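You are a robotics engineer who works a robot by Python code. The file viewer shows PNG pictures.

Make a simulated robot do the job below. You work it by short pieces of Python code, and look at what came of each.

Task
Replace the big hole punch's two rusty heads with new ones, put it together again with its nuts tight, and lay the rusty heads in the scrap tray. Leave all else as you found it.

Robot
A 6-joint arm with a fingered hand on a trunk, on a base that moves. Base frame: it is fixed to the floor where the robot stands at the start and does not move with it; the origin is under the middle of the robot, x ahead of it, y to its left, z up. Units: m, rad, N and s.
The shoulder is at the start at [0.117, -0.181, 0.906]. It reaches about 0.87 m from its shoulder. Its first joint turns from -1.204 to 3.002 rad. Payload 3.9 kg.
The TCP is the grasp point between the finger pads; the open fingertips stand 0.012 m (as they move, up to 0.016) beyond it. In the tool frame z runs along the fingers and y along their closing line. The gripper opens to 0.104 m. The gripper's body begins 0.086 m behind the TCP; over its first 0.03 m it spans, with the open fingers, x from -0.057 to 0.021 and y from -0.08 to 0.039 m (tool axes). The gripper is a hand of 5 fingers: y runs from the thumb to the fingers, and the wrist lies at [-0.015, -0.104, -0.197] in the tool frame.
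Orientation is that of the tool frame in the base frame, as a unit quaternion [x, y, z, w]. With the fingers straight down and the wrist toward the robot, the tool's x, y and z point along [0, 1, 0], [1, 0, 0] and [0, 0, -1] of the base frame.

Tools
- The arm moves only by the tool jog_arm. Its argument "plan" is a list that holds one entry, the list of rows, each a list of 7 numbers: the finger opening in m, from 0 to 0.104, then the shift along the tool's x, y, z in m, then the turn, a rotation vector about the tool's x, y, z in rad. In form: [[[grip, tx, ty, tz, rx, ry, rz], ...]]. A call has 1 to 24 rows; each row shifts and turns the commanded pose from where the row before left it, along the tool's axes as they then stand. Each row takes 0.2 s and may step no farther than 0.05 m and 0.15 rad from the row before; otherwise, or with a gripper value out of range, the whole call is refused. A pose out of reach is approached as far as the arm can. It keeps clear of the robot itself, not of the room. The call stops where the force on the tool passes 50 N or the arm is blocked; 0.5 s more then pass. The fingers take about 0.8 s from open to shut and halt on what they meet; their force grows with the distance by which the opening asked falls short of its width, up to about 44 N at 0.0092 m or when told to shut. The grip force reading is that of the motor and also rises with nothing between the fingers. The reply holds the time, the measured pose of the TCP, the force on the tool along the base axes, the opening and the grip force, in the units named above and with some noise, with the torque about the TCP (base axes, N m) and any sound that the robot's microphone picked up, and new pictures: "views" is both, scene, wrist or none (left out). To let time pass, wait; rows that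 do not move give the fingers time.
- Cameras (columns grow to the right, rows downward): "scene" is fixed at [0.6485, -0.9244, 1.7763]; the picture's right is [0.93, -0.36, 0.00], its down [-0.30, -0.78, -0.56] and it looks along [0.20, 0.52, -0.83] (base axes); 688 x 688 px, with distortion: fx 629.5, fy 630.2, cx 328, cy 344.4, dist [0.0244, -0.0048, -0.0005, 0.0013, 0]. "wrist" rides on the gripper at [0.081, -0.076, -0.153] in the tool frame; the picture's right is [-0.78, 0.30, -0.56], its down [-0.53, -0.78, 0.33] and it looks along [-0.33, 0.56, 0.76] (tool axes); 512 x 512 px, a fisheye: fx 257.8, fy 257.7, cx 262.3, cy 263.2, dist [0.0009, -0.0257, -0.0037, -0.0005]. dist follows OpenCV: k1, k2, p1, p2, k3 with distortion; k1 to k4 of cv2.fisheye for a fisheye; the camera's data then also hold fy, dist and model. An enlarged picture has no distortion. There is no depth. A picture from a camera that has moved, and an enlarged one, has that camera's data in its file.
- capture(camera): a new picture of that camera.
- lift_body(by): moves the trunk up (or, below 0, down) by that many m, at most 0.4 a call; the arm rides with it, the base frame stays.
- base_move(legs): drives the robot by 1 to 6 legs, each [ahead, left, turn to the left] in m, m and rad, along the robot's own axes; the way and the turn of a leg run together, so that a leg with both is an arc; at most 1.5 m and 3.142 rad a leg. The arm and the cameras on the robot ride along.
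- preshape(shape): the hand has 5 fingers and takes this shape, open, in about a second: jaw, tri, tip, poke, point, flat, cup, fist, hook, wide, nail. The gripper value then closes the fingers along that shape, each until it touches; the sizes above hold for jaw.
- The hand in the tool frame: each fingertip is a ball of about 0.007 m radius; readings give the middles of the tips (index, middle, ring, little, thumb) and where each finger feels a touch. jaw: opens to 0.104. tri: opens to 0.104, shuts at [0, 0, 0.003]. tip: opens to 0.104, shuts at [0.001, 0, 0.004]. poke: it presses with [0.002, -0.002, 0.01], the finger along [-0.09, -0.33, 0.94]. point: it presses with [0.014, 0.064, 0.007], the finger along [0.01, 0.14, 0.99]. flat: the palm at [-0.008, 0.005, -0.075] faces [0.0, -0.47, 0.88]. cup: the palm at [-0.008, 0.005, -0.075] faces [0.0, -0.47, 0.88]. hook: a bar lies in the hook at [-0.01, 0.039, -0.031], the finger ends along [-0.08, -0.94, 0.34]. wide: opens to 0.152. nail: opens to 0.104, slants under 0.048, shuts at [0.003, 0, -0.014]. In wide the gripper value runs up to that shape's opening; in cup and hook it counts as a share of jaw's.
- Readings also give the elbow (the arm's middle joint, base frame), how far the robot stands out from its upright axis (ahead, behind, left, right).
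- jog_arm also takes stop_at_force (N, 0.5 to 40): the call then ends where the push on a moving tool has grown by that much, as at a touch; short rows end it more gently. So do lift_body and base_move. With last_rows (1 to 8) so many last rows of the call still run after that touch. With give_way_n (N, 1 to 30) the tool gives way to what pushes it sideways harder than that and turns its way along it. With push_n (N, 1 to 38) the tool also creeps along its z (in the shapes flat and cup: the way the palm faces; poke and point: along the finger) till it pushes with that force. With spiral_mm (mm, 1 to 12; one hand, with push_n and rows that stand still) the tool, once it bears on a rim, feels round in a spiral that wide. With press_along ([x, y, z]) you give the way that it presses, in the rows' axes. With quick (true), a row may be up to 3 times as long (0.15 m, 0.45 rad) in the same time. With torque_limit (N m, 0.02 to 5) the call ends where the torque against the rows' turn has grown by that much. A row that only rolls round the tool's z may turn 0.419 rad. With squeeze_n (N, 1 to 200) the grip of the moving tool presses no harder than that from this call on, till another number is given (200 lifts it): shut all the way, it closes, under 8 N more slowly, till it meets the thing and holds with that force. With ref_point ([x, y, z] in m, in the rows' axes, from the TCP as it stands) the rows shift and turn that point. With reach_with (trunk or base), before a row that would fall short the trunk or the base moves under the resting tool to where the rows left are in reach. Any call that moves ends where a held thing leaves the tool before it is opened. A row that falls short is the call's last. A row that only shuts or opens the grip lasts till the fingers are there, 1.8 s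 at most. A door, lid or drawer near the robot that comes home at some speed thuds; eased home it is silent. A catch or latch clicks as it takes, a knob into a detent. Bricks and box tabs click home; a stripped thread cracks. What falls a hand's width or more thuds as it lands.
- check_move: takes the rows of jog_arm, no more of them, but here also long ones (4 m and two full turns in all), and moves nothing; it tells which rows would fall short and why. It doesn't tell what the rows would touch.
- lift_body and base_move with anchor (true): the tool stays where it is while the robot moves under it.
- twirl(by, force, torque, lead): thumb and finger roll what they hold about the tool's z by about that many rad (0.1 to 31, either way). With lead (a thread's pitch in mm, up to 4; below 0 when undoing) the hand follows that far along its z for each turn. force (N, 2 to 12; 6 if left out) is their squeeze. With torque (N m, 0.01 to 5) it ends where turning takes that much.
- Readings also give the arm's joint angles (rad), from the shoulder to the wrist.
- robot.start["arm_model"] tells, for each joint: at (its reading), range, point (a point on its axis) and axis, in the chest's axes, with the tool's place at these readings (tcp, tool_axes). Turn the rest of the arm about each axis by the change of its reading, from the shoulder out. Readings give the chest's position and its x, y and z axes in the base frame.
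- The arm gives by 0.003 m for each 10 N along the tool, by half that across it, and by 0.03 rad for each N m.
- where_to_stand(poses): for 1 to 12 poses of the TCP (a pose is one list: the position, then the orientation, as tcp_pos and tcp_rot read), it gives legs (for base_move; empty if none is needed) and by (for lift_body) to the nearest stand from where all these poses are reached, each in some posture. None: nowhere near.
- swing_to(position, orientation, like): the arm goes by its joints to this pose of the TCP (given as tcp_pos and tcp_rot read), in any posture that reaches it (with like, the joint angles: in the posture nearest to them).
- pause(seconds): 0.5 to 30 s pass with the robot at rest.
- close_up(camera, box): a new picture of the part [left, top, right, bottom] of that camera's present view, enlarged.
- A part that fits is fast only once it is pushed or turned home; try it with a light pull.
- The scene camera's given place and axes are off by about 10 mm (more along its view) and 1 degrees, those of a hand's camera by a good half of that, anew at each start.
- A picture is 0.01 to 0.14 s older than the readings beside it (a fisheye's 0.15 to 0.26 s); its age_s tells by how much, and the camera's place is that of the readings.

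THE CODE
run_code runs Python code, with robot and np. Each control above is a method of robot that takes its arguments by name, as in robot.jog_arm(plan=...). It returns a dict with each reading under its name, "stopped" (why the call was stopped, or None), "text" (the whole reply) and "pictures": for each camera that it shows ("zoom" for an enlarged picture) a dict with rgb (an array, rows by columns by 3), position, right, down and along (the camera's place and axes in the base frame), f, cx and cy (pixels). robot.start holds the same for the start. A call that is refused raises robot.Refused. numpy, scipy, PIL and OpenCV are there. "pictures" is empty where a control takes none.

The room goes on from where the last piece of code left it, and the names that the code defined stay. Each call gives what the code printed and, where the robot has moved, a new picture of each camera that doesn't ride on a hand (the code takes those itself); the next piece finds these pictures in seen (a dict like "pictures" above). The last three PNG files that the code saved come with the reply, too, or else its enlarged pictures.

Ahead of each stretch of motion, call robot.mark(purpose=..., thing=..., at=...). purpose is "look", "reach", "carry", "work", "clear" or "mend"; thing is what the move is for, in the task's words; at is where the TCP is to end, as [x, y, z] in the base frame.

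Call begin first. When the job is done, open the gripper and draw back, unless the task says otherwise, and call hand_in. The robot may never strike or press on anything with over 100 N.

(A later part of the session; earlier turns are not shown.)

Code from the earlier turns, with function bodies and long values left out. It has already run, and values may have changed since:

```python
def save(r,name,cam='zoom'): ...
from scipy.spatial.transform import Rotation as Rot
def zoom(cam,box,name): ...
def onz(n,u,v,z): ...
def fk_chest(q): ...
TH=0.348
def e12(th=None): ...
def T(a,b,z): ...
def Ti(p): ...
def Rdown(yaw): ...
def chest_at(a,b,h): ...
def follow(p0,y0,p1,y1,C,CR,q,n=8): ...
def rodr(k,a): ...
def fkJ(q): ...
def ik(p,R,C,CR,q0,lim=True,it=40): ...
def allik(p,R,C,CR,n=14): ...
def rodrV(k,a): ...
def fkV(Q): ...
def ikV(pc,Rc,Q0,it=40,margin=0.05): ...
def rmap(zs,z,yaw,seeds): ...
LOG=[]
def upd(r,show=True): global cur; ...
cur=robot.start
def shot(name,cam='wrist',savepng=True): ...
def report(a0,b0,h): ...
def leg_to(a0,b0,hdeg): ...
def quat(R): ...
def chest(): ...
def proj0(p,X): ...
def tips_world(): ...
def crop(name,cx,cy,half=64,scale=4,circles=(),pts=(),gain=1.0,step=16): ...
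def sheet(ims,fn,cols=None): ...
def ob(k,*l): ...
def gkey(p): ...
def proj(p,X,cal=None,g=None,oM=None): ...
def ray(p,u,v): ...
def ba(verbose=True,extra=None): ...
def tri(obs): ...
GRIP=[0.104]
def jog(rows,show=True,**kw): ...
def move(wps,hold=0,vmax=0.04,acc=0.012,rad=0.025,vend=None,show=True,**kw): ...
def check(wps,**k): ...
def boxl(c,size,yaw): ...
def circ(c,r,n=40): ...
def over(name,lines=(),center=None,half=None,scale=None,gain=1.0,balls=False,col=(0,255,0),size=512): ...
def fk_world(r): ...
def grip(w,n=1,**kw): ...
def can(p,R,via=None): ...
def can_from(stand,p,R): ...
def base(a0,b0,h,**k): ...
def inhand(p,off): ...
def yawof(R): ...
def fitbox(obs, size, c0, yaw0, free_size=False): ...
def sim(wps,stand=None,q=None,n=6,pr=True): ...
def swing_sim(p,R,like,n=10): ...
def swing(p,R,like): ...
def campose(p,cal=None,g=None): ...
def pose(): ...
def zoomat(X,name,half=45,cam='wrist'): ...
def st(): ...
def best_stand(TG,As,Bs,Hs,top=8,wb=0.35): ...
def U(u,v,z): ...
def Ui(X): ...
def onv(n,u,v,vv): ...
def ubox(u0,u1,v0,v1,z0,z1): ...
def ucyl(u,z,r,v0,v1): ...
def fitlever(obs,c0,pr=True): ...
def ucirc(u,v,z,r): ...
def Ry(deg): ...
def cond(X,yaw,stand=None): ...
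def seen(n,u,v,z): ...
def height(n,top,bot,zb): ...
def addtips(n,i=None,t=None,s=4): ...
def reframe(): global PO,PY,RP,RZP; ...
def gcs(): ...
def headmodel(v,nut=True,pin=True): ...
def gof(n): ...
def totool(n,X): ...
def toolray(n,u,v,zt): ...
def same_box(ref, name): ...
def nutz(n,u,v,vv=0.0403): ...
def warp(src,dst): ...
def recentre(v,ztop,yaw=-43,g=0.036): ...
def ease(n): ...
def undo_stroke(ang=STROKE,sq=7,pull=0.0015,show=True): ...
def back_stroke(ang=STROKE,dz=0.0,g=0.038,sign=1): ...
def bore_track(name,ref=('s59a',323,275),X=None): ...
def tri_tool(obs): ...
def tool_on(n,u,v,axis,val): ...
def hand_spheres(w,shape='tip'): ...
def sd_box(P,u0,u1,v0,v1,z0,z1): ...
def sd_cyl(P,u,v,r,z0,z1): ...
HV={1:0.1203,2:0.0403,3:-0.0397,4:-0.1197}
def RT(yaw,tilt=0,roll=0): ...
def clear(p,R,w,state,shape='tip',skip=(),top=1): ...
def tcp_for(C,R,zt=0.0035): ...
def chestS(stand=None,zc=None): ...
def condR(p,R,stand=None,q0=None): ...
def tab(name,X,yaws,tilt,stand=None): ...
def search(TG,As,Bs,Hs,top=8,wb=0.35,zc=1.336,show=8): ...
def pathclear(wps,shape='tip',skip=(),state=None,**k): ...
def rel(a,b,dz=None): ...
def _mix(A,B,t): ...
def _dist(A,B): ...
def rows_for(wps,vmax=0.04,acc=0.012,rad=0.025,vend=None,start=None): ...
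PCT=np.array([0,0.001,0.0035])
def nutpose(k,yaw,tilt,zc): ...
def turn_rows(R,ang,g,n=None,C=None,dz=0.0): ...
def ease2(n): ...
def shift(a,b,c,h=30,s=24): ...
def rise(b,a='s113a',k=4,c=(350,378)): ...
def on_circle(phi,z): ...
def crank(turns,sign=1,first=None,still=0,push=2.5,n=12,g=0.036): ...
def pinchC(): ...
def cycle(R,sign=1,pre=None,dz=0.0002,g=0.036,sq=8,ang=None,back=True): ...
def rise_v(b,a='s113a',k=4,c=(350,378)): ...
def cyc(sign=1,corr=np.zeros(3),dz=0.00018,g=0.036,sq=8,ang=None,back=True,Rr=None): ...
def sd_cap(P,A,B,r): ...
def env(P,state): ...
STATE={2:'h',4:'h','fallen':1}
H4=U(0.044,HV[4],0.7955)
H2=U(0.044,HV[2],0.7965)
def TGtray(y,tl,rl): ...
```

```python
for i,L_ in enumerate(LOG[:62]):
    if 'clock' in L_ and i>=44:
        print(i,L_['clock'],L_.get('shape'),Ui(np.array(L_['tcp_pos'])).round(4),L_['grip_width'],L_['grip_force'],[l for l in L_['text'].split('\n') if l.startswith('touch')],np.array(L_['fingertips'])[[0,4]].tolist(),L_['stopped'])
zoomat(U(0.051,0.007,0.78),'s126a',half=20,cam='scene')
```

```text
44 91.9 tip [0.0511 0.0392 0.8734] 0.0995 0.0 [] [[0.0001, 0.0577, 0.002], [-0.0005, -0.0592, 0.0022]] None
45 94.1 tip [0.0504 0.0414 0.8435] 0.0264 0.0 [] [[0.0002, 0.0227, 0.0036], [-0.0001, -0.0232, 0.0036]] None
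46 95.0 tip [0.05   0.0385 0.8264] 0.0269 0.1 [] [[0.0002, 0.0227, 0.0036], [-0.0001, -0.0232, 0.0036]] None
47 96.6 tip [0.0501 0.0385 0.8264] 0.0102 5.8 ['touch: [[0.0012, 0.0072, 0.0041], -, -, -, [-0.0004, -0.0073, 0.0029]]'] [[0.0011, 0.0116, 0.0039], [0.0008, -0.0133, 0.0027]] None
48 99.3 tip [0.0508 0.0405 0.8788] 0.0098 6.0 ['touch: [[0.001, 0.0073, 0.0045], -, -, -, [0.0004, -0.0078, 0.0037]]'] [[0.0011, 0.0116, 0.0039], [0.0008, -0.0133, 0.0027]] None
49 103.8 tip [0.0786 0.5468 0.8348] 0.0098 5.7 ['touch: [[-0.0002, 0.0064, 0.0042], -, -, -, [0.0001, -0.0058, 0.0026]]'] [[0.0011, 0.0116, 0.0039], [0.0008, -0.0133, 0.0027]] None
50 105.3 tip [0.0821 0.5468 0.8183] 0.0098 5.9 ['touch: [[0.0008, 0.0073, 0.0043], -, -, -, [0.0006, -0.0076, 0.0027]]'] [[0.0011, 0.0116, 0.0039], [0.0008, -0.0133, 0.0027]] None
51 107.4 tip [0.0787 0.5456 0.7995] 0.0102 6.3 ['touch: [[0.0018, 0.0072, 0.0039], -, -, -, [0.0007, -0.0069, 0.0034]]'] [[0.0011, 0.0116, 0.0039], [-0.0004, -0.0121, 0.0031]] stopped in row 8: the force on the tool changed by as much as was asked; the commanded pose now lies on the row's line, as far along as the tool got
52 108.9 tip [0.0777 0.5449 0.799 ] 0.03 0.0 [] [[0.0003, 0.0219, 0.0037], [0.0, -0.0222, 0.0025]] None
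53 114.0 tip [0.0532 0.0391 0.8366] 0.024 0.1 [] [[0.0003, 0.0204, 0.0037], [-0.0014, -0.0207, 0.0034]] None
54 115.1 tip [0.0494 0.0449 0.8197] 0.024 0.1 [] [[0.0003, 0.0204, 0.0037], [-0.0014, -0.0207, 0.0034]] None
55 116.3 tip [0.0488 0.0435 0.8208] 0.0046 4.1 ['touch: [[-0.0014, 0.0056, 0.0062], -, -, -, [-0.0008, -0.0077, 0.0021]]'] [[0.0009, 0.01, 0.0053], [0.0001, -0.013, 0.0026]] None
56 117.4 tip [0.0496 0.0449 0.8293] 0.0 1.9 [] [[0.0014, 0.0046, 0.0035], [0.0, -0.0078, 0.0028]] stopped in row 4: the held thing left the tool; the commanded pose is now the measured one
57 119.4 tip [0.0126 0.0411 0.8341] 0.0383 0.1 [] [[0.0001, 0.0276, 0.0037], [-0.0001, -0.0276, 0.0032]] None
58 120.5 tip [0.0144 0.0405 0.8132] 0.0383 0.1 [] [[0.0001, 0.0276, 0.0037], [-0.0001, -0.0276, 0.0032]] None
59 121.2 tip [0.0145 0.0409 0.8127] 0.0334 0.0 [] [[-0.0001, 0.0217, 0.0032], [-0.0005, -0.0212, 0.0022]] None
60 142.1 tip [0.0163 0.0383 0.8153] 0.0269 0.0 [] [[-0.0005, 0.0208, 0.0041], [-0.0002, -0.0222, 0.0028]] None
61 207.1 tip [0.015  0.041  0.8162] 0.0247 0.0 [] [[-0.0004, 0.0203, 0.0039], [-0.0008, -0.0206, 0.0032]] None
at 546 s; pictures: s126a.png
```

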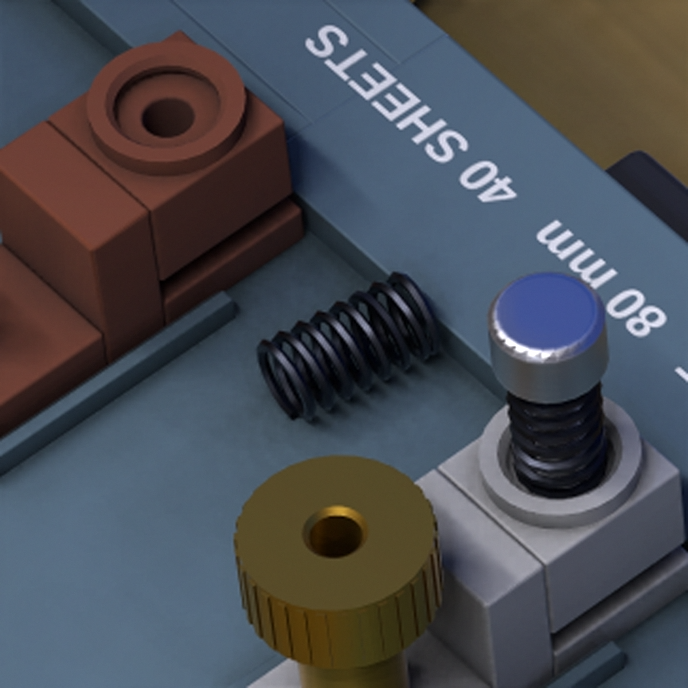

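```python
STT=(0.295,-0.43,36)
RG=RT(92,2)
H4=U(0.044,HV[4],0.792)-RG@PCT;H2=U(0.044,HV[2],0.7935)-RG@PCT
TRA=T(1.043,-0.603,0.7755);TRB=T(1.014,-0.553,0.777)
print([np.round(condR(X,R_,STT)[:2],3) for X,R_ in ((H4,RG),(H4+[0,0,0.08],RG),(H2,RG),(H2+[0,0,0.08],RG),(TRA,RT(0,2)),(TRB,RT(0,2)),(TRA+[0,0,0.04],RT(0,2)))])
def prestand(X,R_,stand):
    """pose now that rides to (X,R_) when the base goes to stand"""
    x,y,H0=cur['robot x, y, heading'];Rz=Rot.from_euler('z',H0-(TH+np.radians(stand[2]))).as_matrix()
    return np.array([x,y,0])+Rz@(X-T(stand[0],stand[1],0)),Rz@R_
ph,Rh=prestand(H4+[0,0,0.085],RG,STT);p,R=pose()
w=[(p+[0,0,0.06],R),(ph,Rh)]
print(Ti(ph),sim(w)[1],pathclear(w));check(w)
# the hand's ride during the base move
lg=leg_to(*STT);print(lg)
def ride(X,R_,lg,w=0.036,shape='tip'):
    x,y,H0=cur['robot x, y, heading'];B0=np.array([x,y,0]);out=[]
    for t in np.linspace(0,1,21):
        th=lg[2]*t;V=np.eye(2) if abs(th)<1e-5 else np.array([[np.sin(th),-(1-np.cos(th))],[1-np.cos(th),np.sin(th)]])/th
        d=Rot.from_euler('z',H0).apply(np.r_[V@np.array(lg[:2])*t,0]);Rz=Rot.from_euler('z',th).as_matrix()
        out.append((clear(B0+d+Rz@(X-B0),Rz@R_,w,STATE,shape),Ti(B0+d)[0].round(3)))
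    return min(out),max(o[1] for o in out)
print(ride(ph,Rh,lg))
```

```text
[array([0.07 , 0.545]), array([0.045, 0.844]), array([0.091, 0.108]), array([0.077, 0.156]), array([0.014, 0.693]), array([0.064, 0.582]), array([0.057, 0.712])]
[ 0.68  -0.097  0.85 ] [ 0.12  0.41  1.65  1.18 -1.49 -1.98] minsv 0.091 body 0.41
[ 0.552 -0.206  0.88 ] [-0.57  1.12  2.13  1.27 -0.74 -0.67] minsv 0.040 body 0.50
[ 0.5517 -0.206   0.8805] 0.039866219916522 (12, (4.4, 'nutpeg8', 'thumb'))
12 every row is in reach
fingertips at the last pose, as now bent (base frame): [[0.591, 0.019, 0.875], [0.596, -0.011, 0.928], [0.611, -0.014, 0.937], [0.623, -0.017, 0.946], [0.587, -0.032, 0.876]]
[-0.10849516370773415, -0.4865991415371767, 0.4553185307179586]
(((31.0, 'upR', 'thumb'), np.float64(0.285)), np.float64(0.295))
at 546 s; pictures: scene
```

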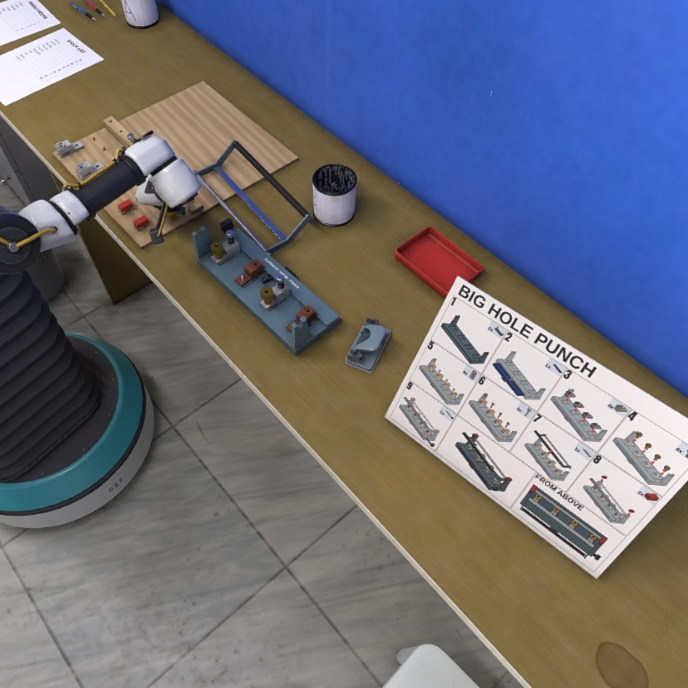

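```python
STT=(0.303,-0.435,36)
ph,Rh=prestand(H4+[0,0,0.088],RG,STT)
move([(p+[0,0,0.06],R),(ph,Rh)],vmax=0.044,acc=0.015)
robot.mark(purpose='reach',thing='second rusty head',at=[float(x) for x in H4])
base(*STT)
if not cur['stopped']:
    upd(robot.preshape(shape='tri'));GRIP[0]=0.104;st()
    zoomat(U(0.035,HV[4],0.79),'w127a',half=60)
    over('w127a',headmodel(-0.12,False,False),gain=1.3).save('o.png')
```

```text
t 549.7 stopped None | tcp [0.5824 0.0002 0.8821] tab [ 0.5476 -0.1984  0.8821] yaw 66.1 z [ 0.036  0.001 -0.999] | F [-1.0, 0.0, -0.2] T [-0.01, -0.05, -0.02] | grip 0.0354 0.0 | q [-0.586, 1.11, 0.0, 2.169, 1.215, -0.737, -0.621]
   > joints allow a turn about the tool's z of: [1.745, -1.222]
t 554.5 stopped None | tcp [ 0.8587 -0.2371  0.8825] tab [ 0.7264 -0.5157  0.8825] yaw 92.2 z [ 0.034  0.015 -0.999] | F [0.3, -0.3, 0.4] T [-0.01, -0.01, -0.01] | grip 0.0354 0.1 | q [-0.585, 1.11, 0.0, 2.169, 1.215, -0.737, -0.621]
stand [ 0.3061 -0.4347] 36.3
t 555.4 stopped None | tcp [ 0.8584 -0.237   0.8827] tab [ 0.7261 -0.5155  0.8827] yaw 92.2 z [ 0.034  0.015 -0.999] | F [-0.7, -0.8, -1.0] T [0.03, 0.0, 0.01] | grip 0.1016 0.1 | q [-0.585, 1.11, 0.0, 2.169, 1.215, -0.737, -0.623]
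pose [ 0.7261 -0.5152  0.8826] yaw 92.05 z [ 0.036   0.0041 -0.9993] d [-0.1  0.7 -0.6] tips [[0.008, 0.0558, 0.0036], [0.0, -0.0592, 0.0015]]
at 555 s; pictures: scene, w127a.png, o.png
```

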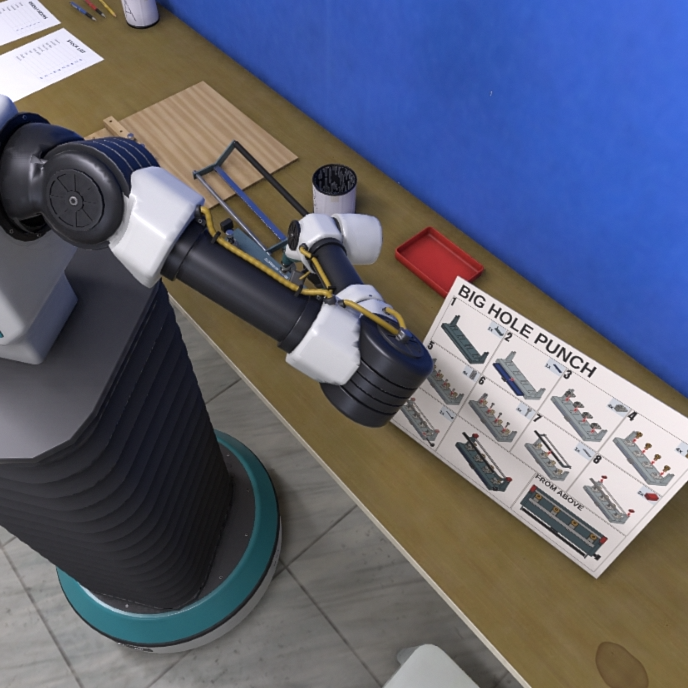

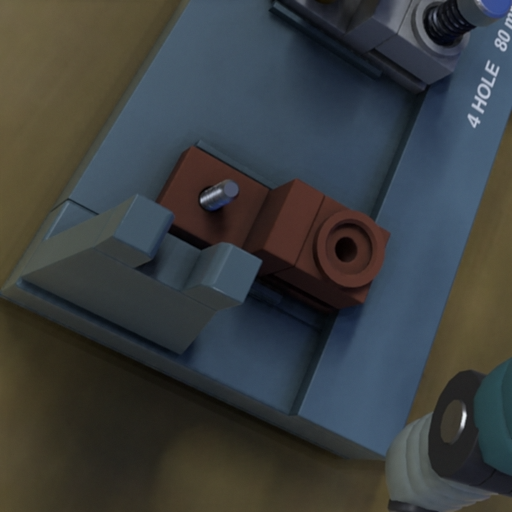

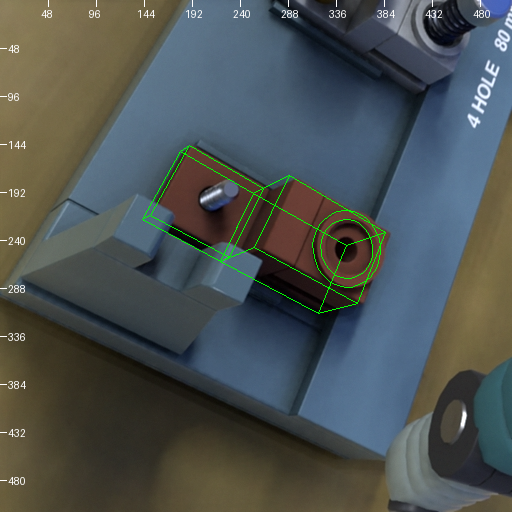

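```python
print('elbow',Ti(np.array(cur['elbow'])))
GRIP[0]=0.032
w=[(H4+[0,0,0.045],RG,0.032),(H4,RG,0.032)]
print(pathclear(w,'tri',vmax=0.018,acc=0.005),sim(w))
move(w,hold=2,vmax=0.018,acc=0.005)
st();print('elbow',Ti(np.array(cur['elbow'])),cur['fingertips'])
zoomat(U(0.035,HV[4],0.79),'w128a',half=70)
over('w128a',headmodel(-0.12,False,False),gain=1.5,balls=True).save('o.png')
p,R=pose();print(Ui(p+R@PCT))
```

```text
elbow [ 0.5521 -0.8482  1.1973]
[ 0.721 -0.513  0.84 ] [-0.47  0.83  2.05  1.15 -0.93 -0.8 ] minsv 0.044 body 0.65
[ 0.721 -0.513  0.795] [-0.4   0.67  1.91  1.11 -0.99 -0.95] minsv 0.063 body 0.51
(8, (4.5, 'head4', 'middle')) (array([-0.3988,  0.6739,  0.    ,  1.9104,  1.1116, -0.9878, -0.9537]), np.float64(0.04401253796704577))
t 557.5 stopped None | tcp [ 0.8532 -0.2391  0.7945] tab [ 0.7205 -0.5157  0.7945] yaw 92.2 z [ 0.034  0.015 -0.999] | F [-0.5, -0.4, -0.2] T [0.0, 0.03, 0.01] | grip 0.0334 0.0 | q [-0.419, 0.688, 0.0, 1.929, 1.114, -0.97, -0.946]
   > mean force: [0.29, 0.19, 0.34]
   > joints allow a turn about the tool's z of: [1.745, -1.222]
pose [ 0.7205 -0.5141  0.7947] yaw 92.18 z [ 0.0362  0.0026 -0.9993] d [-1.6  3.2 -1.8] tips [[0.0086, 0.0232, 0.0036], [0.0007, -0.0241, 0.0031]]
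elbow [ 0.4838 -0.7905  1.0879] [[0.0086, 0.0232, 0.0036], [-0.0088, 0.0231, 0.0035], [-0.0246, -0.0073, -0.0548], [-0.0375, -0.0077, -0.0619], [0.0007, -0.0241, 0.0031]]
[ 0.0436 -0.1204  0.7912]
at 558 s; pictures: scene, w128a.png, o.png
```

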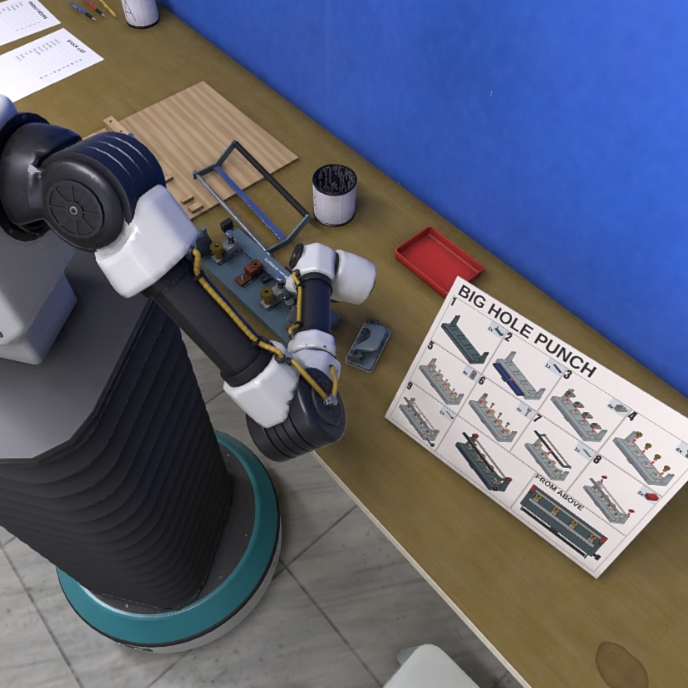

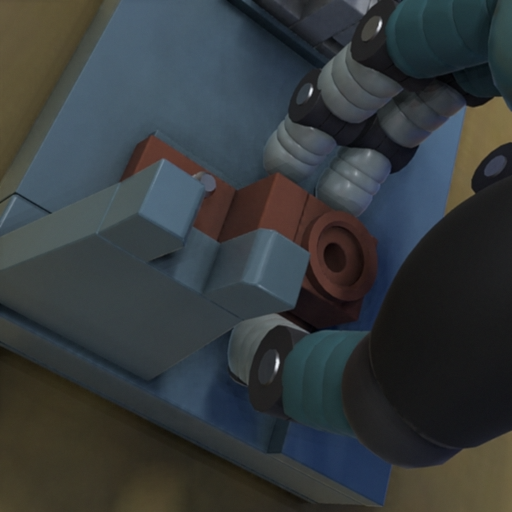

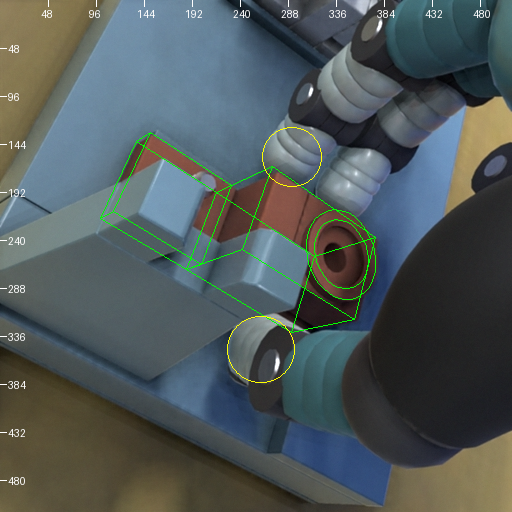

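```python
grip(0.0,squeeze_n=10);st();print(cur['fingertips'])
G4=pose();zoomat(U(0.035,HV[4],0.79),'w129a',half=70)
robot.mark(purpose='carry',thing='second rusty head',at=[float(x) for x in TRA])
p,R=pose()
r=move([(p+[0,0,0.028],R)],hold=2,vmax=0.007,acc=0.0025,vend=0.005,stop_at_force=6);st()
zoomat(U(0.03,HV[4],0.805),'w130a',half=70)
```

```text
t 559.1 stopped None | tcp [ 0.8534 -0.2369  0.7956] tab [ 0.7215 -0.5137  0.7956] yaw 92.2 z [ 0.033  0.017 -0.999] | F [-0.5, 2.0, 0.1] T [0.03, -0.03, 0.03] | grip 0.0182 10.6 | q [-0.419, 0.686, 0.0, 1.929, 1.114, -0.97, -0.948]
   > mean force: [-0.39, 0.91, 0.25]
   > touch: [[0.008, 0.0117, 0.0039], [-0.0093, 0.0113, 0.0039], -, -, [-0.0001, -0.01, 0.0015]]
   > joints allow a turn about the tool's z of: [1.745, -1.222]
pose [ 0.7209 -0.5127  0.7954] yaw 92.18 z [ 0.036   0.0037 -0.9993] d [ 0.4  2.7 -1.4] tips [[0.0078, 0.018, 0.0038], [-0.0003, -0.0154, 0.0012]]
[[0.0078, 0.018, 0.0038], [-0.0094, 0.0163, 0.0037], [-0.0255, -0.0073, -0.06], [-0.0367, -0.0077, -0.0665], [-0.0003, -0.0154, 0.0012]]
t 560.9 stopped None | tcp [ 0.8535 -0.2367  0.8223] tab [ 0.7216 -0.5136  0.8223] yaw 92.2 z [ 0.034  0.015 -0.999] | F [0.6, 0.0, -0.8] T [0.01, 0.0, 0.03] | grip 0.0177 10.0 | q [-0.459, 0.778, 0.0, 2.016, 1.131, -0.941, -0.852]
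   > mean force: [0.52, -0.14, -0.99]
   > touch: [[0.0076, 0.0114, 0.0038], [-0.0099, 0.0106, 0.0047], -, -, [0.0004, -0.0105, 0.0025]]
   > joints allow a turn about the tool's z of: [1.745, -1.222]
pose [ 0.7219 -0.5127  0.8224] yaw 92.07 z [ 0.0387  0.001  -0.9992] d [-1.3  1.4 -1.3] tips [[0.0082, 0.0158, 0.004], [0.0002, -0.0161, 0.0033]]
at 561 s; pictures: scene, w129a.png, w130a.png
```

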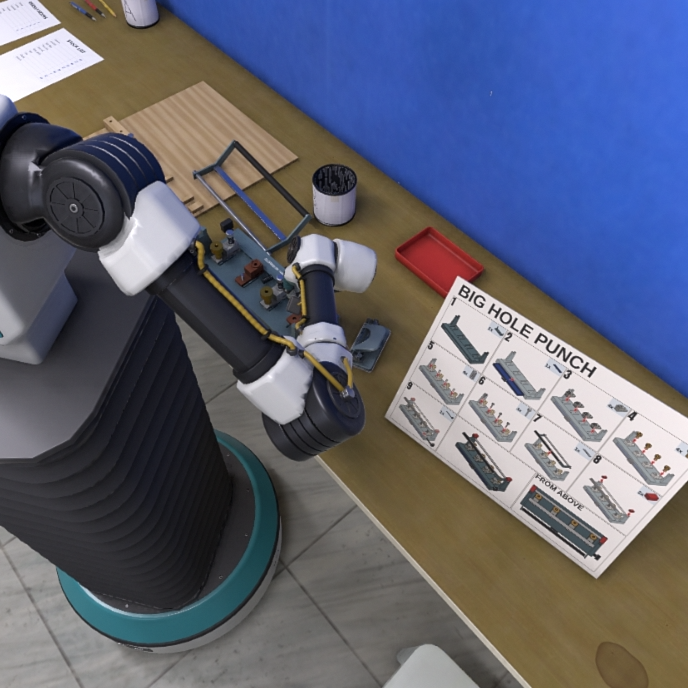

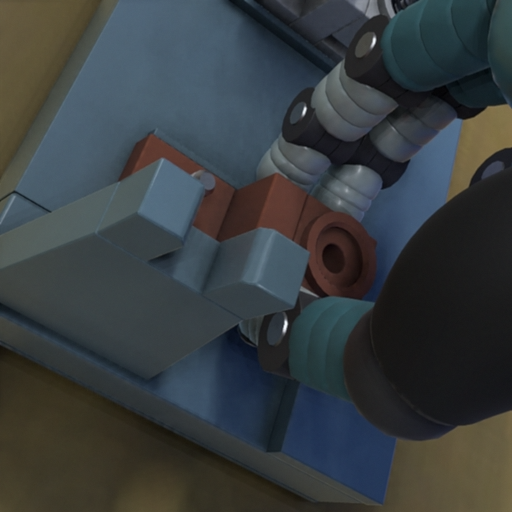

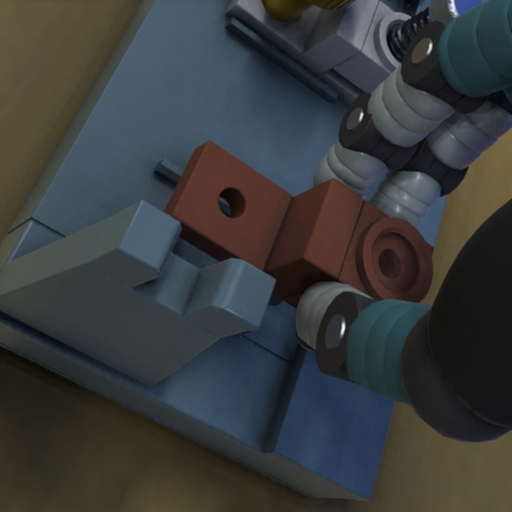

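```python
SH=np.array([[0.703,-0.76,0.75],[0.86,-0.73,1.01],[0.92,-1.15,1.01],[0.763,-1.178,0.75]])
SHP=np.array([SH[0]+(SH[1]-SH[0])*s+(SH[3]-SH[0])*t for s in np.linspace(0,1,14) for t in np.linspace(0,1,20)])
def armsim(wps,stand=None,q=None,start=None,**k):
    C,CR=chestS(stand);q=np.array(cur['joint angles']) if q is None else q;rows=rows_for(wps,start=start,**k);p,R=pose() if start is None else start;o=[]
    for r in rows:
        p=p+R@np.array(r[1:4]);R=R@Rot.from_rotvec(r[4:]).as_matrix();q0=q;q,e=ik(p,R,C,CR,q);P=np.array([Ti(C+CR@x) for x in fkJ(q)[3]])
        ds=min(sd_cap(SHP,P[i],P[i+1]+1e-6,0.0).min() for i in range(len(P)-1))
        o.append((round(ds,3),round(np.linalg.svd(fkJ(q)[2])[1][-1] if e<1e-3 else -e,3),round(q[1]+0.4*min(q[0],.55),2),round(np.abs(q-q0).max(),2),round(P[:,2].min(),3)))
    o=np.array(o);print('rows',len(rows),'sheet %.3f sv %.3f body %.2f dq %.2f lowest joint %.3f'%(o[:,0].min(),o[:,1].min(),o[:,2].min(),o[:,3].max(),o[:,4].min()),q.round(2));return q
print(np.array([Ti(chestS()[0]+chestS()[1]@x) for x in fkJ(np.array(cur['joint angles']))[3]]).round(3))
RA=RT(0,2);TRA=T(1.04,-0.603,0.7755)
p,R=pose()
w=[(p+[0,0,0.052],R),(T(0.88,-0.53,0.875),RT(35,2)),(TRA+[0,0,0.06],RA),(TRA+[0,0,0.012],RA)]
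armsim(w);print(pathclear(w,'tri'));check(w+[(TRA+[0,0,-0.004],RA)])
```

```text
[[ 0.38  -0.523  1.334]
 [ 0.421 -0.58   1.334]
 [ 0.496 -0.813  1.109]
 [ 0.566 -0.748  1.074]
 [ 0.73  -0.618  1.022]
 [ 0.73  -0.585  0.978]]
rows 17 sheet 0.115 sv 0.048 body 0.62 dq 0.25 lowest joint 0.941 [ 0.47  0.49  0.    0.71  0.16 -0.66  0.41]
(17, (15.8, 'head4', 'index'))
17 every row is in reach
fingertips at the last pose, as now bent (base frame): [[1.195, -0.201, 0.767], [1.201, -0.217, 0.768], [1.186, -0.237, 0.838], [1.189, -0.249, 0.844], [1.168, -0.22, 0.768]]
at 561 s; pictures: scene
```

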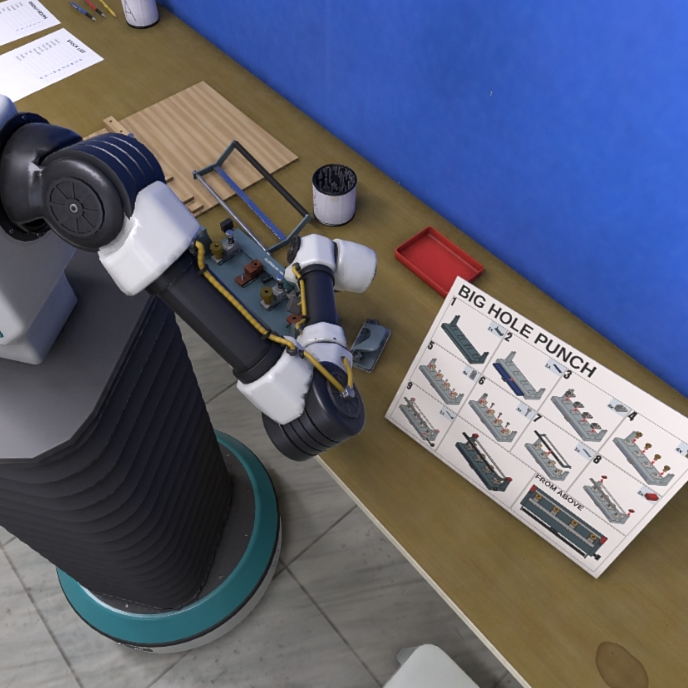

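```python
RA=RT(-10,2);TRA=T(1.04,-0.598,0.7755)
w=[(p+[0,0,0.052],R),(T(0.88,-0.52,0.875),RT(28,2)),(TRA+[0,0,0.06],RA),(TRA+[0,0,0.008],RA)]
armsim(w)
move(w,hold=1,vend=0.007);st()
zoomat(TRA,'w131a',half=110);zoomat(T(1.035,-0.58,0.78),'s131a',half=70,cam='scene')
```

```text
rows 18 sheet 0.136 sv 0.049 body 0.55 dq 0.26 lowest joint 0.937 [ 0.51  0.45  0.    0.63 -0.04 -0.67  0.69]
t 565.8 stopped None | tcp [ 1.1813 -0.2112  0.7831] tab [ 1.0385 -0.6014  0.7831] yaw -9.9 z [ 0.006 -0.039 -0.999] | F [-1.0, 0.5, -1.1] T [0.0, -0.03, 0.04] | grip 0.0165 9.8 | q [0.466, 0.454, 0.0, 0.703, -0.035, -0.709, 0.703]
   > touch: [[0.0082, 0.0109, 0.0035], [-0.0086, 0.011, 0.0044], -, -, [-0.0015, -0.0112, 0.0024]]
   > joints allow a turn about the tool's z of: [0.524, -0.698]
pose [ 1.0385 -0.6006  0.7834] yaw -9.99 z [-0.0094 -0.0379 -0.9992] d [1.1 1.1 1.3] tips [[0.0082, 0.0151, 0.004], [-0.0006, -0.0167, 0.0026]]
at 566 s; pictures: scene, w131a.png, s131a.png
```

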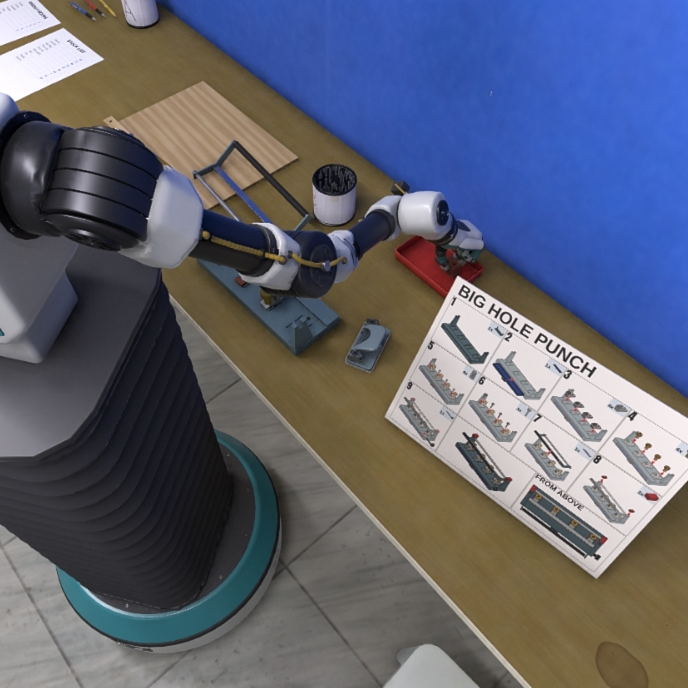

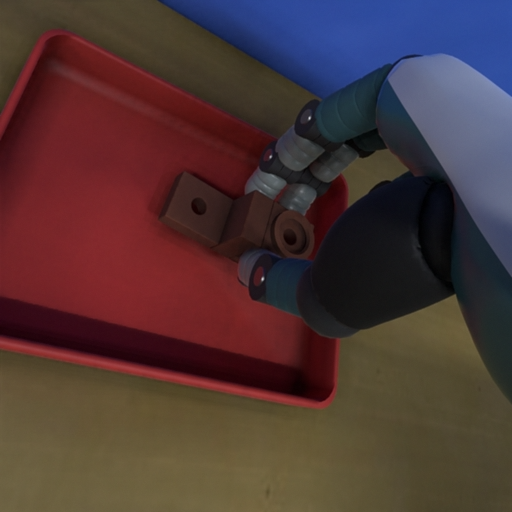

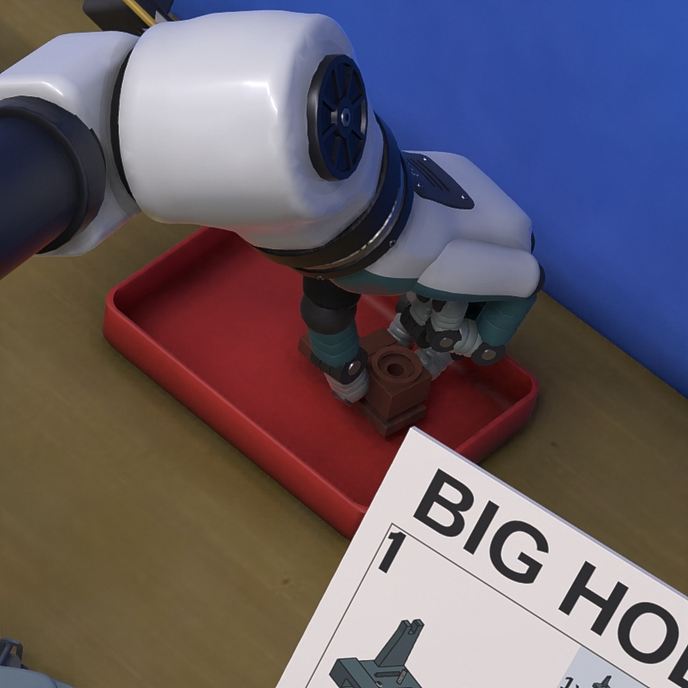

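```python
p,R=pose()
r=move([(p+[0,0,-0.012],R)],vmax=0.004,acc=0.002,stop_at_force=2.5)
robot.mark(purpose='clear',thing='second rusty head',at=[float(x) for x in p+[0,0,0.05]])
grip(0.031);st();TRAYZ=pose()[0][2]
zoomat(TRA,'w132a',half=110)
STATE={2:'h',4:'','fallen':1}
H2=U(0.044,HV[2]+0.0012,0.7935)-RG@PCT
p,R=pose()
w=[(p+[0,0,0.075],R),(T(0.86,-0.46,0.872),RT(35,2)),(H2+[0,0,0.065],RG,0.030),(H2+[0,0,0.018],RG,0.030)]
armsim(w);print(pathclear(w,'tri'))
```

```text
t 567.4 stopped stopped in row 5: the force on the tool changed by as much as was asked; the commanded pose now lies on the row's line, as far along as the tool got | tcp [ 1.1808 -0.2092  0.7763] tab [ 1.0387 -0.5993  0.7763] yaw -9.9 z [ 0.006 -0.039 -0.999] | F [-0.3, -1.0, -0.7] T [0.01, 0.02, -0.01] | grip 0.0164 10.3 | q [0.485, 0.445, 0.0, 0.649, -0.049, -0.672, 0.709]
   > touch: [[0.0087, 0.0104, 0.0046], [-0.0094, 0.0109, 0.0042], -, -, [-0.0008, -0.0109, 0.0024]]
   > joints allow a turn about the tool's z of: [0.349, -0.524]
   > stopped in row 5: the force on the tool changed by as much as was asked; the commanded pose now lies on the row's line, as far along as the tool got
t 568.7 stopped None | tcp [ 1.1811 -0.2095  0.7759] tab [ 1.0389 -0.5997  0.7759] yaw -9.9 z [ 0.006 -0.039 -0.999] | F [0.1, -0.2, 0.9] T [0.0, 0.0, -0.02] | grip 0.0307 0.0 | q [0.489, 0.445, 0.0, 0.641, -0.051, -0.667, 0.707]
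   > mean force: [-0.17, 0.05, 0.04]
   > joints allow a turn about the tool's z of: [0.349, -0.524]
pose [ 1.0391 -0.5998  0.7757] yaw -9.99 z [-0.0084 -0.0387 -0.9992] d [-0.1  0.2 -0.6] tips [[0.0103, 0.0222, 0.0045], [-0.0002, -0.0235, 0.003]]
rows 19 sheet 0.137 sv 0.055 body 0.07 dq 0.22 lowest joint 0.941 [-0.07  0.1   0.    1.86  0.6  -1.38 -0.95]
(19, (3.2, 'head2', 'middle'))
at 569 s; pictures: scene, w132a.png
```

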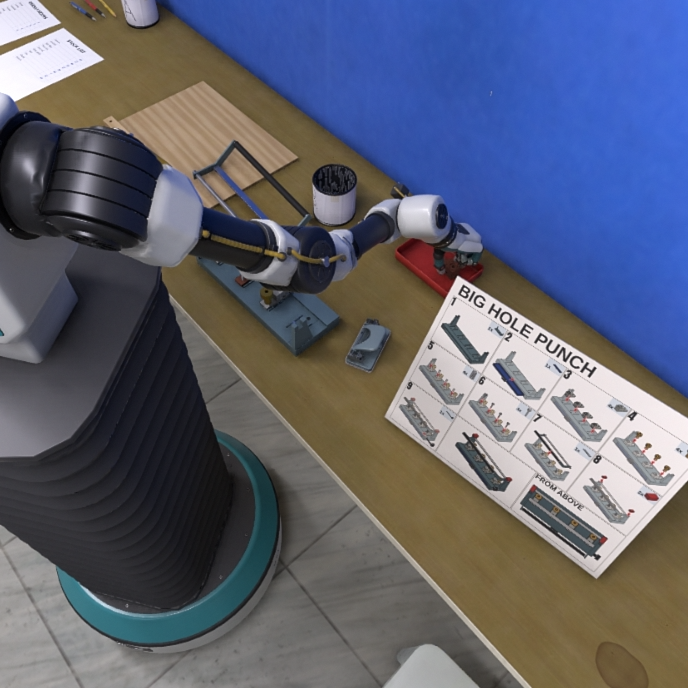

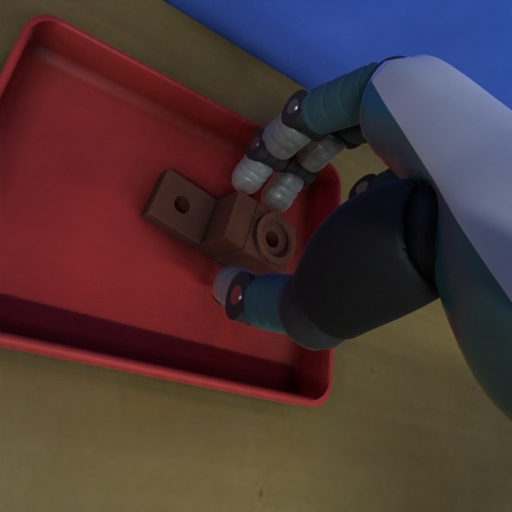

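```python
robot.mark(purpose='reach',thing='first rusty head',at=[float(x) for x in H2])
print(clear(H2,RG,0.030,STATE,'tri',top=5))
move(w,hold=2,vend=0.007);st()
zoomat(U(0.04,0.025,0.79),'w133a',half=70);zoomat(U(0.04,0.025,0.79),'s133a',half=36,cam='scene')
FS=[np.array([U(0.041,0.0087,0.780),U(0.061,0.0052,0.780)])]
over('w133a',headmodel(0.04,False,False)+FS,gain=1.5,balls=True).save('o.png')
p,R=pose();print(Ui(p+R@PCT))
```

```text
[(2.7, 'fallen', 'thumb'), (3.8, 'head2', 'thumb'), (8.5, 'base', 'middle'), (10.5, 'rail2', 'index'), (20.9, 'stud2', 'index')]
t 573.6 stopped None | tcp [ 0.7912 -0.088   0.8165] tab [ 0.7138 -0.3525  0.8165] yaw 91.8 z [ 0.036  0.013 -0.999] | F [0.3, -0.4, 0.3] T [0.0, -0.03, -0.03] | grip 0.0304 0.1 | q [-0.075, 0.096, 0.0, 1.878, 0.595, -1.382, -0.944]
   > mean force: [0.17, 0.44, 0.12]
   > joints allow a turn about the tool's z of: [0.175, -1.047]
pose [ 0.7142 -0.3512  0.8171] yaw 91.84 z [ 0.0376  0.0027 -0.9993] d [-2.7  2.4 -1.3] tips [[0.0103, 0.0222, 0.0045], [-0.0002, -0.0235, 0.003]]
[0.0431 0.0427 0.8136]
at 574 s; pictures: scene, w133a.png, s133a.png, o.png
```

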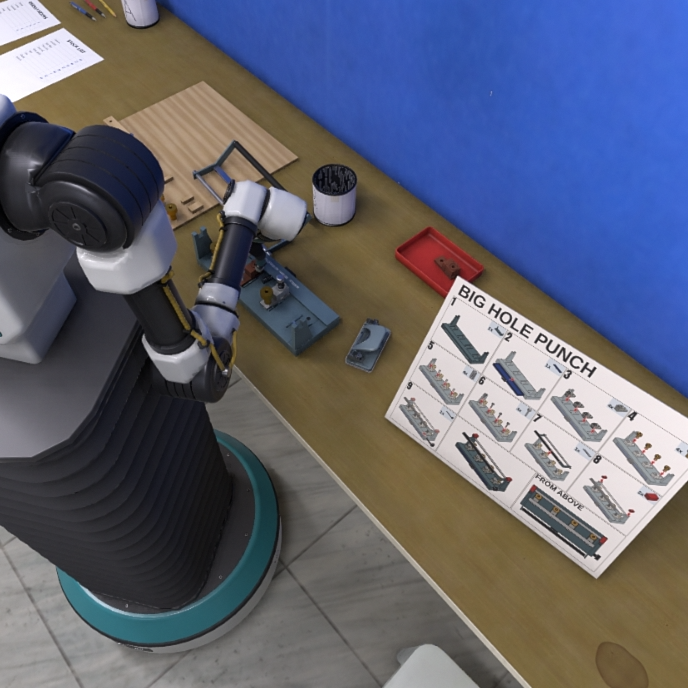

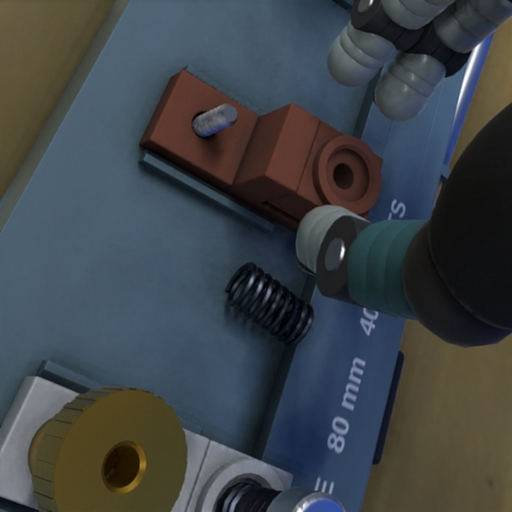

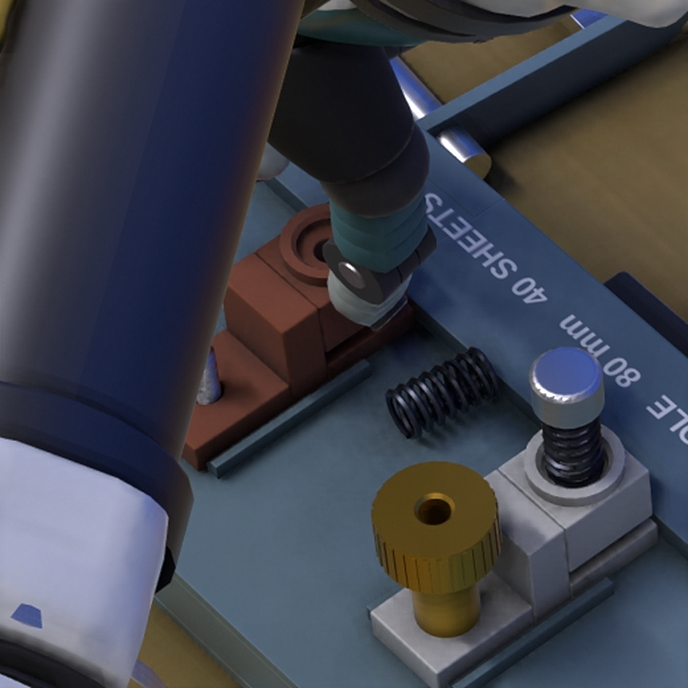

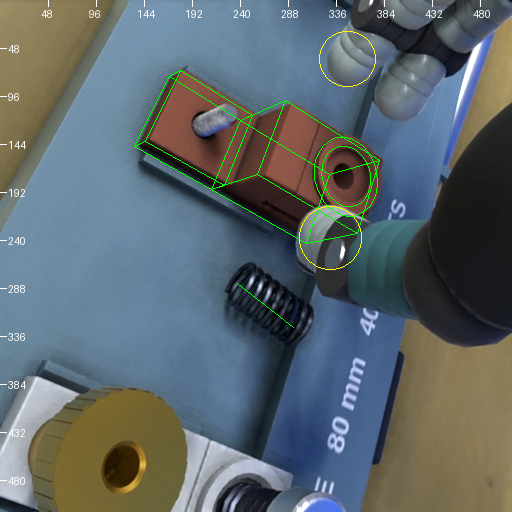

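```python
move([(H2+[0,0,0.001]-RG[:,1]*0.0003,RG)],hold=1,vmax=0.008,acc=0.003,show=False)
p,R=pose();print(Ui(p+R@PCT))
grip(0.0,squeeze_n=10);st();G2=pose()
robot.mark(purpose='carry',thing='first rusty head',at=[float(x) for x in TRB])
p,R=pose()
r=move([(p+[0,0,0.028],R)],hold=2,vmax=0.007,acc=0.0025,vend=0.005,stop_at_force=6);st()
zoomat(U(0.03,0.03,0.805),'w134a',half=70);zoomat(U(0.04,0.025,0.79),'s134a',half=36,cam='scene')
```

```text
[0.044  0.0417 0.7933]
t 576.3 stopped None | tcp [ 0.7934 -0.0876  0.7972] tab [ 0.716  -0.3529  0.7972] yaw 91.9 z [ 0.034  0.015 -0.999] | F [-1.1, 0.5, 0.4] T [0.0, 0.05, 0.04] | grip 0.0167 9.4 | q [-0.073, 0.099, 0.0, 1.817, 0.607, -1.332, -0.977]
   > mean force: [-0.58, 0.93, 0.15]
   > touch: [[0.0093, 0.0109, 0.0036], [-0.0086, 0.011, 0.004], -, -, [0.0007, -0.0111, 0.003]]
   > joints allow a turn about the tool's z of: [0.349, -1.222]
pose [ 0.7162 -0.3517  0.7972] yaw 91.88 z [ 0.0375  0.003  -0.9993] d [-1.5  2.  -2. ] tips [[0.0094, 0.0162, 0.0038], [-0.0009, -0.0171, 0.0031]]
t 578.1 stopped None | tcp [ 0.7939 -0.0877  0.8244] tab [ 0.7164 -0.3532  0.8244] yaw 91.9 z [ 0.036  0.015 -0.999] | F [0.0, 0.6, -1.6] T [0.02, -0.02, -0.01] | grip 0.0161 10.1 | q [-0.073, 0.108, 0.0, 1.902, 0.602, -1.401, -0.925]
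   > mean force: [-0.17, -0.41, -1.35]
   > touch: [[0.0091, 0.0112, 0.0032], [-0.0088, 0.01, 0.0041], -, -, [0.0002, -0.012, 0.003]]
   > joints allow a turn about the tool's z of: [0.349, -1.047]
pose [ 0.7169 -0.352   0.8248] yaw 91.82 z [ 0.0385  0.0009 -0.9993] d [-2.6  1.8 -1.3] tips [[0.0094, 0.0162, 0.0038], [-0.0009, -0.0171, 0.0031]]
at 578 s; pictures: scene, w134a.png, s134a.png
```

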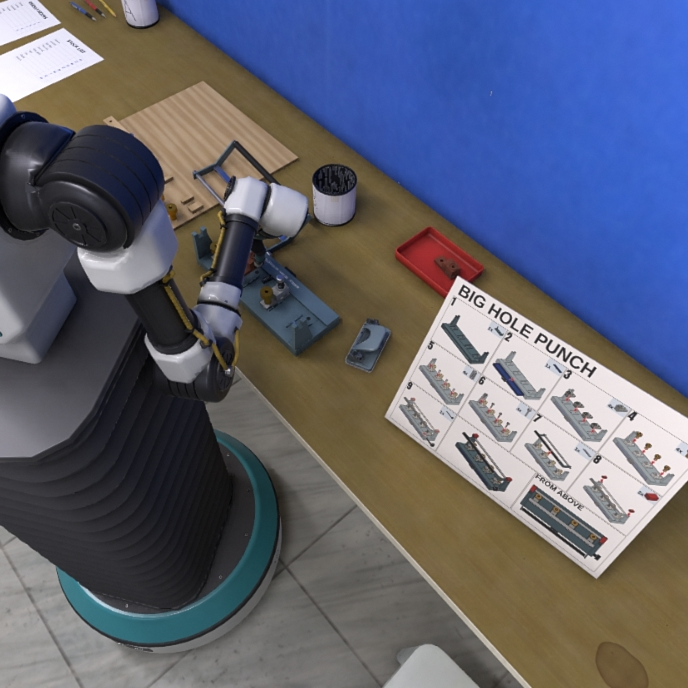

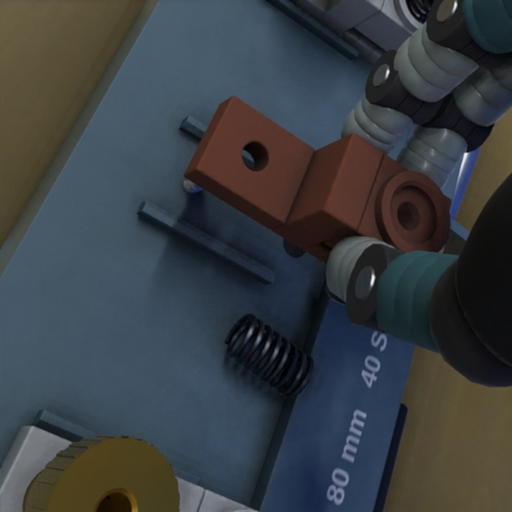

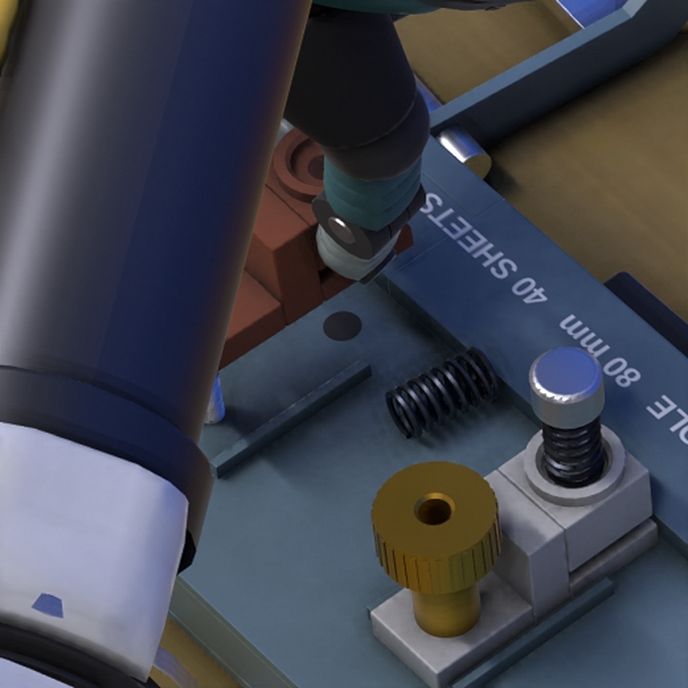

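```python
STATE={2:'',4:'','fallen':1}
TRB=T(1.012,-0.548,TRAYZ+0.0017)
p,R=pose()
w=[(p+[0,0,0.045],R),(T(0.86,-0.45,0.872),RT(35,2)),(TRB+[0,0,0.06],RA),(TRB+[0,0,0.006],RA)]
armsim(w);print(pathclear(w,'tri'))
move(w,hold=1,vend=0.006);st()
zoomat(TRB,'w135a',half=110)
```

```text
rows 18 sheet 0.182 sv 0.074 body 0.09 dq 0.20 lowest joint 0.937 [ 0.41  0.37  0.    0.85 -0.14 -0.8   0.8 ]
(18, (21.3, 'table', 'index'))
t 583.2 stopped None | tcp [ 1.1372 -0.1702  0.7807] tab [ 1.011  -0.5478  0.7807] yaw -9.8 z [ 0.001 -0.033 -0.999] | F [0.1, 0.2, -0.7] T [0.06, -0.01, 0.02] | grip 0.016 9.6 | q [0.389, 0.374, 0.0, 0.878, -0.131, -0.817, 0.798]
   > touch: [[0.0093, 0.0101, 0.0045], [-0.0098, 0.0109, 0.0039], -, -, [-0.0008, -0.0124, 0.003]]
   > joints allow a turn about the tool's z of: [0.698, -1.047]
pose [ 1.0112 -0.5482  0.7805] yaw -9.83 z [-0.0113 -0.0315 -0.9994] d [-0.6 -0.2 -1.1] tips [[0.0089, 0.0144, 0.0048], [-0.0018, -0.0165, 0.0029]]
at 583 s; pictures: scene, w135a.png
```

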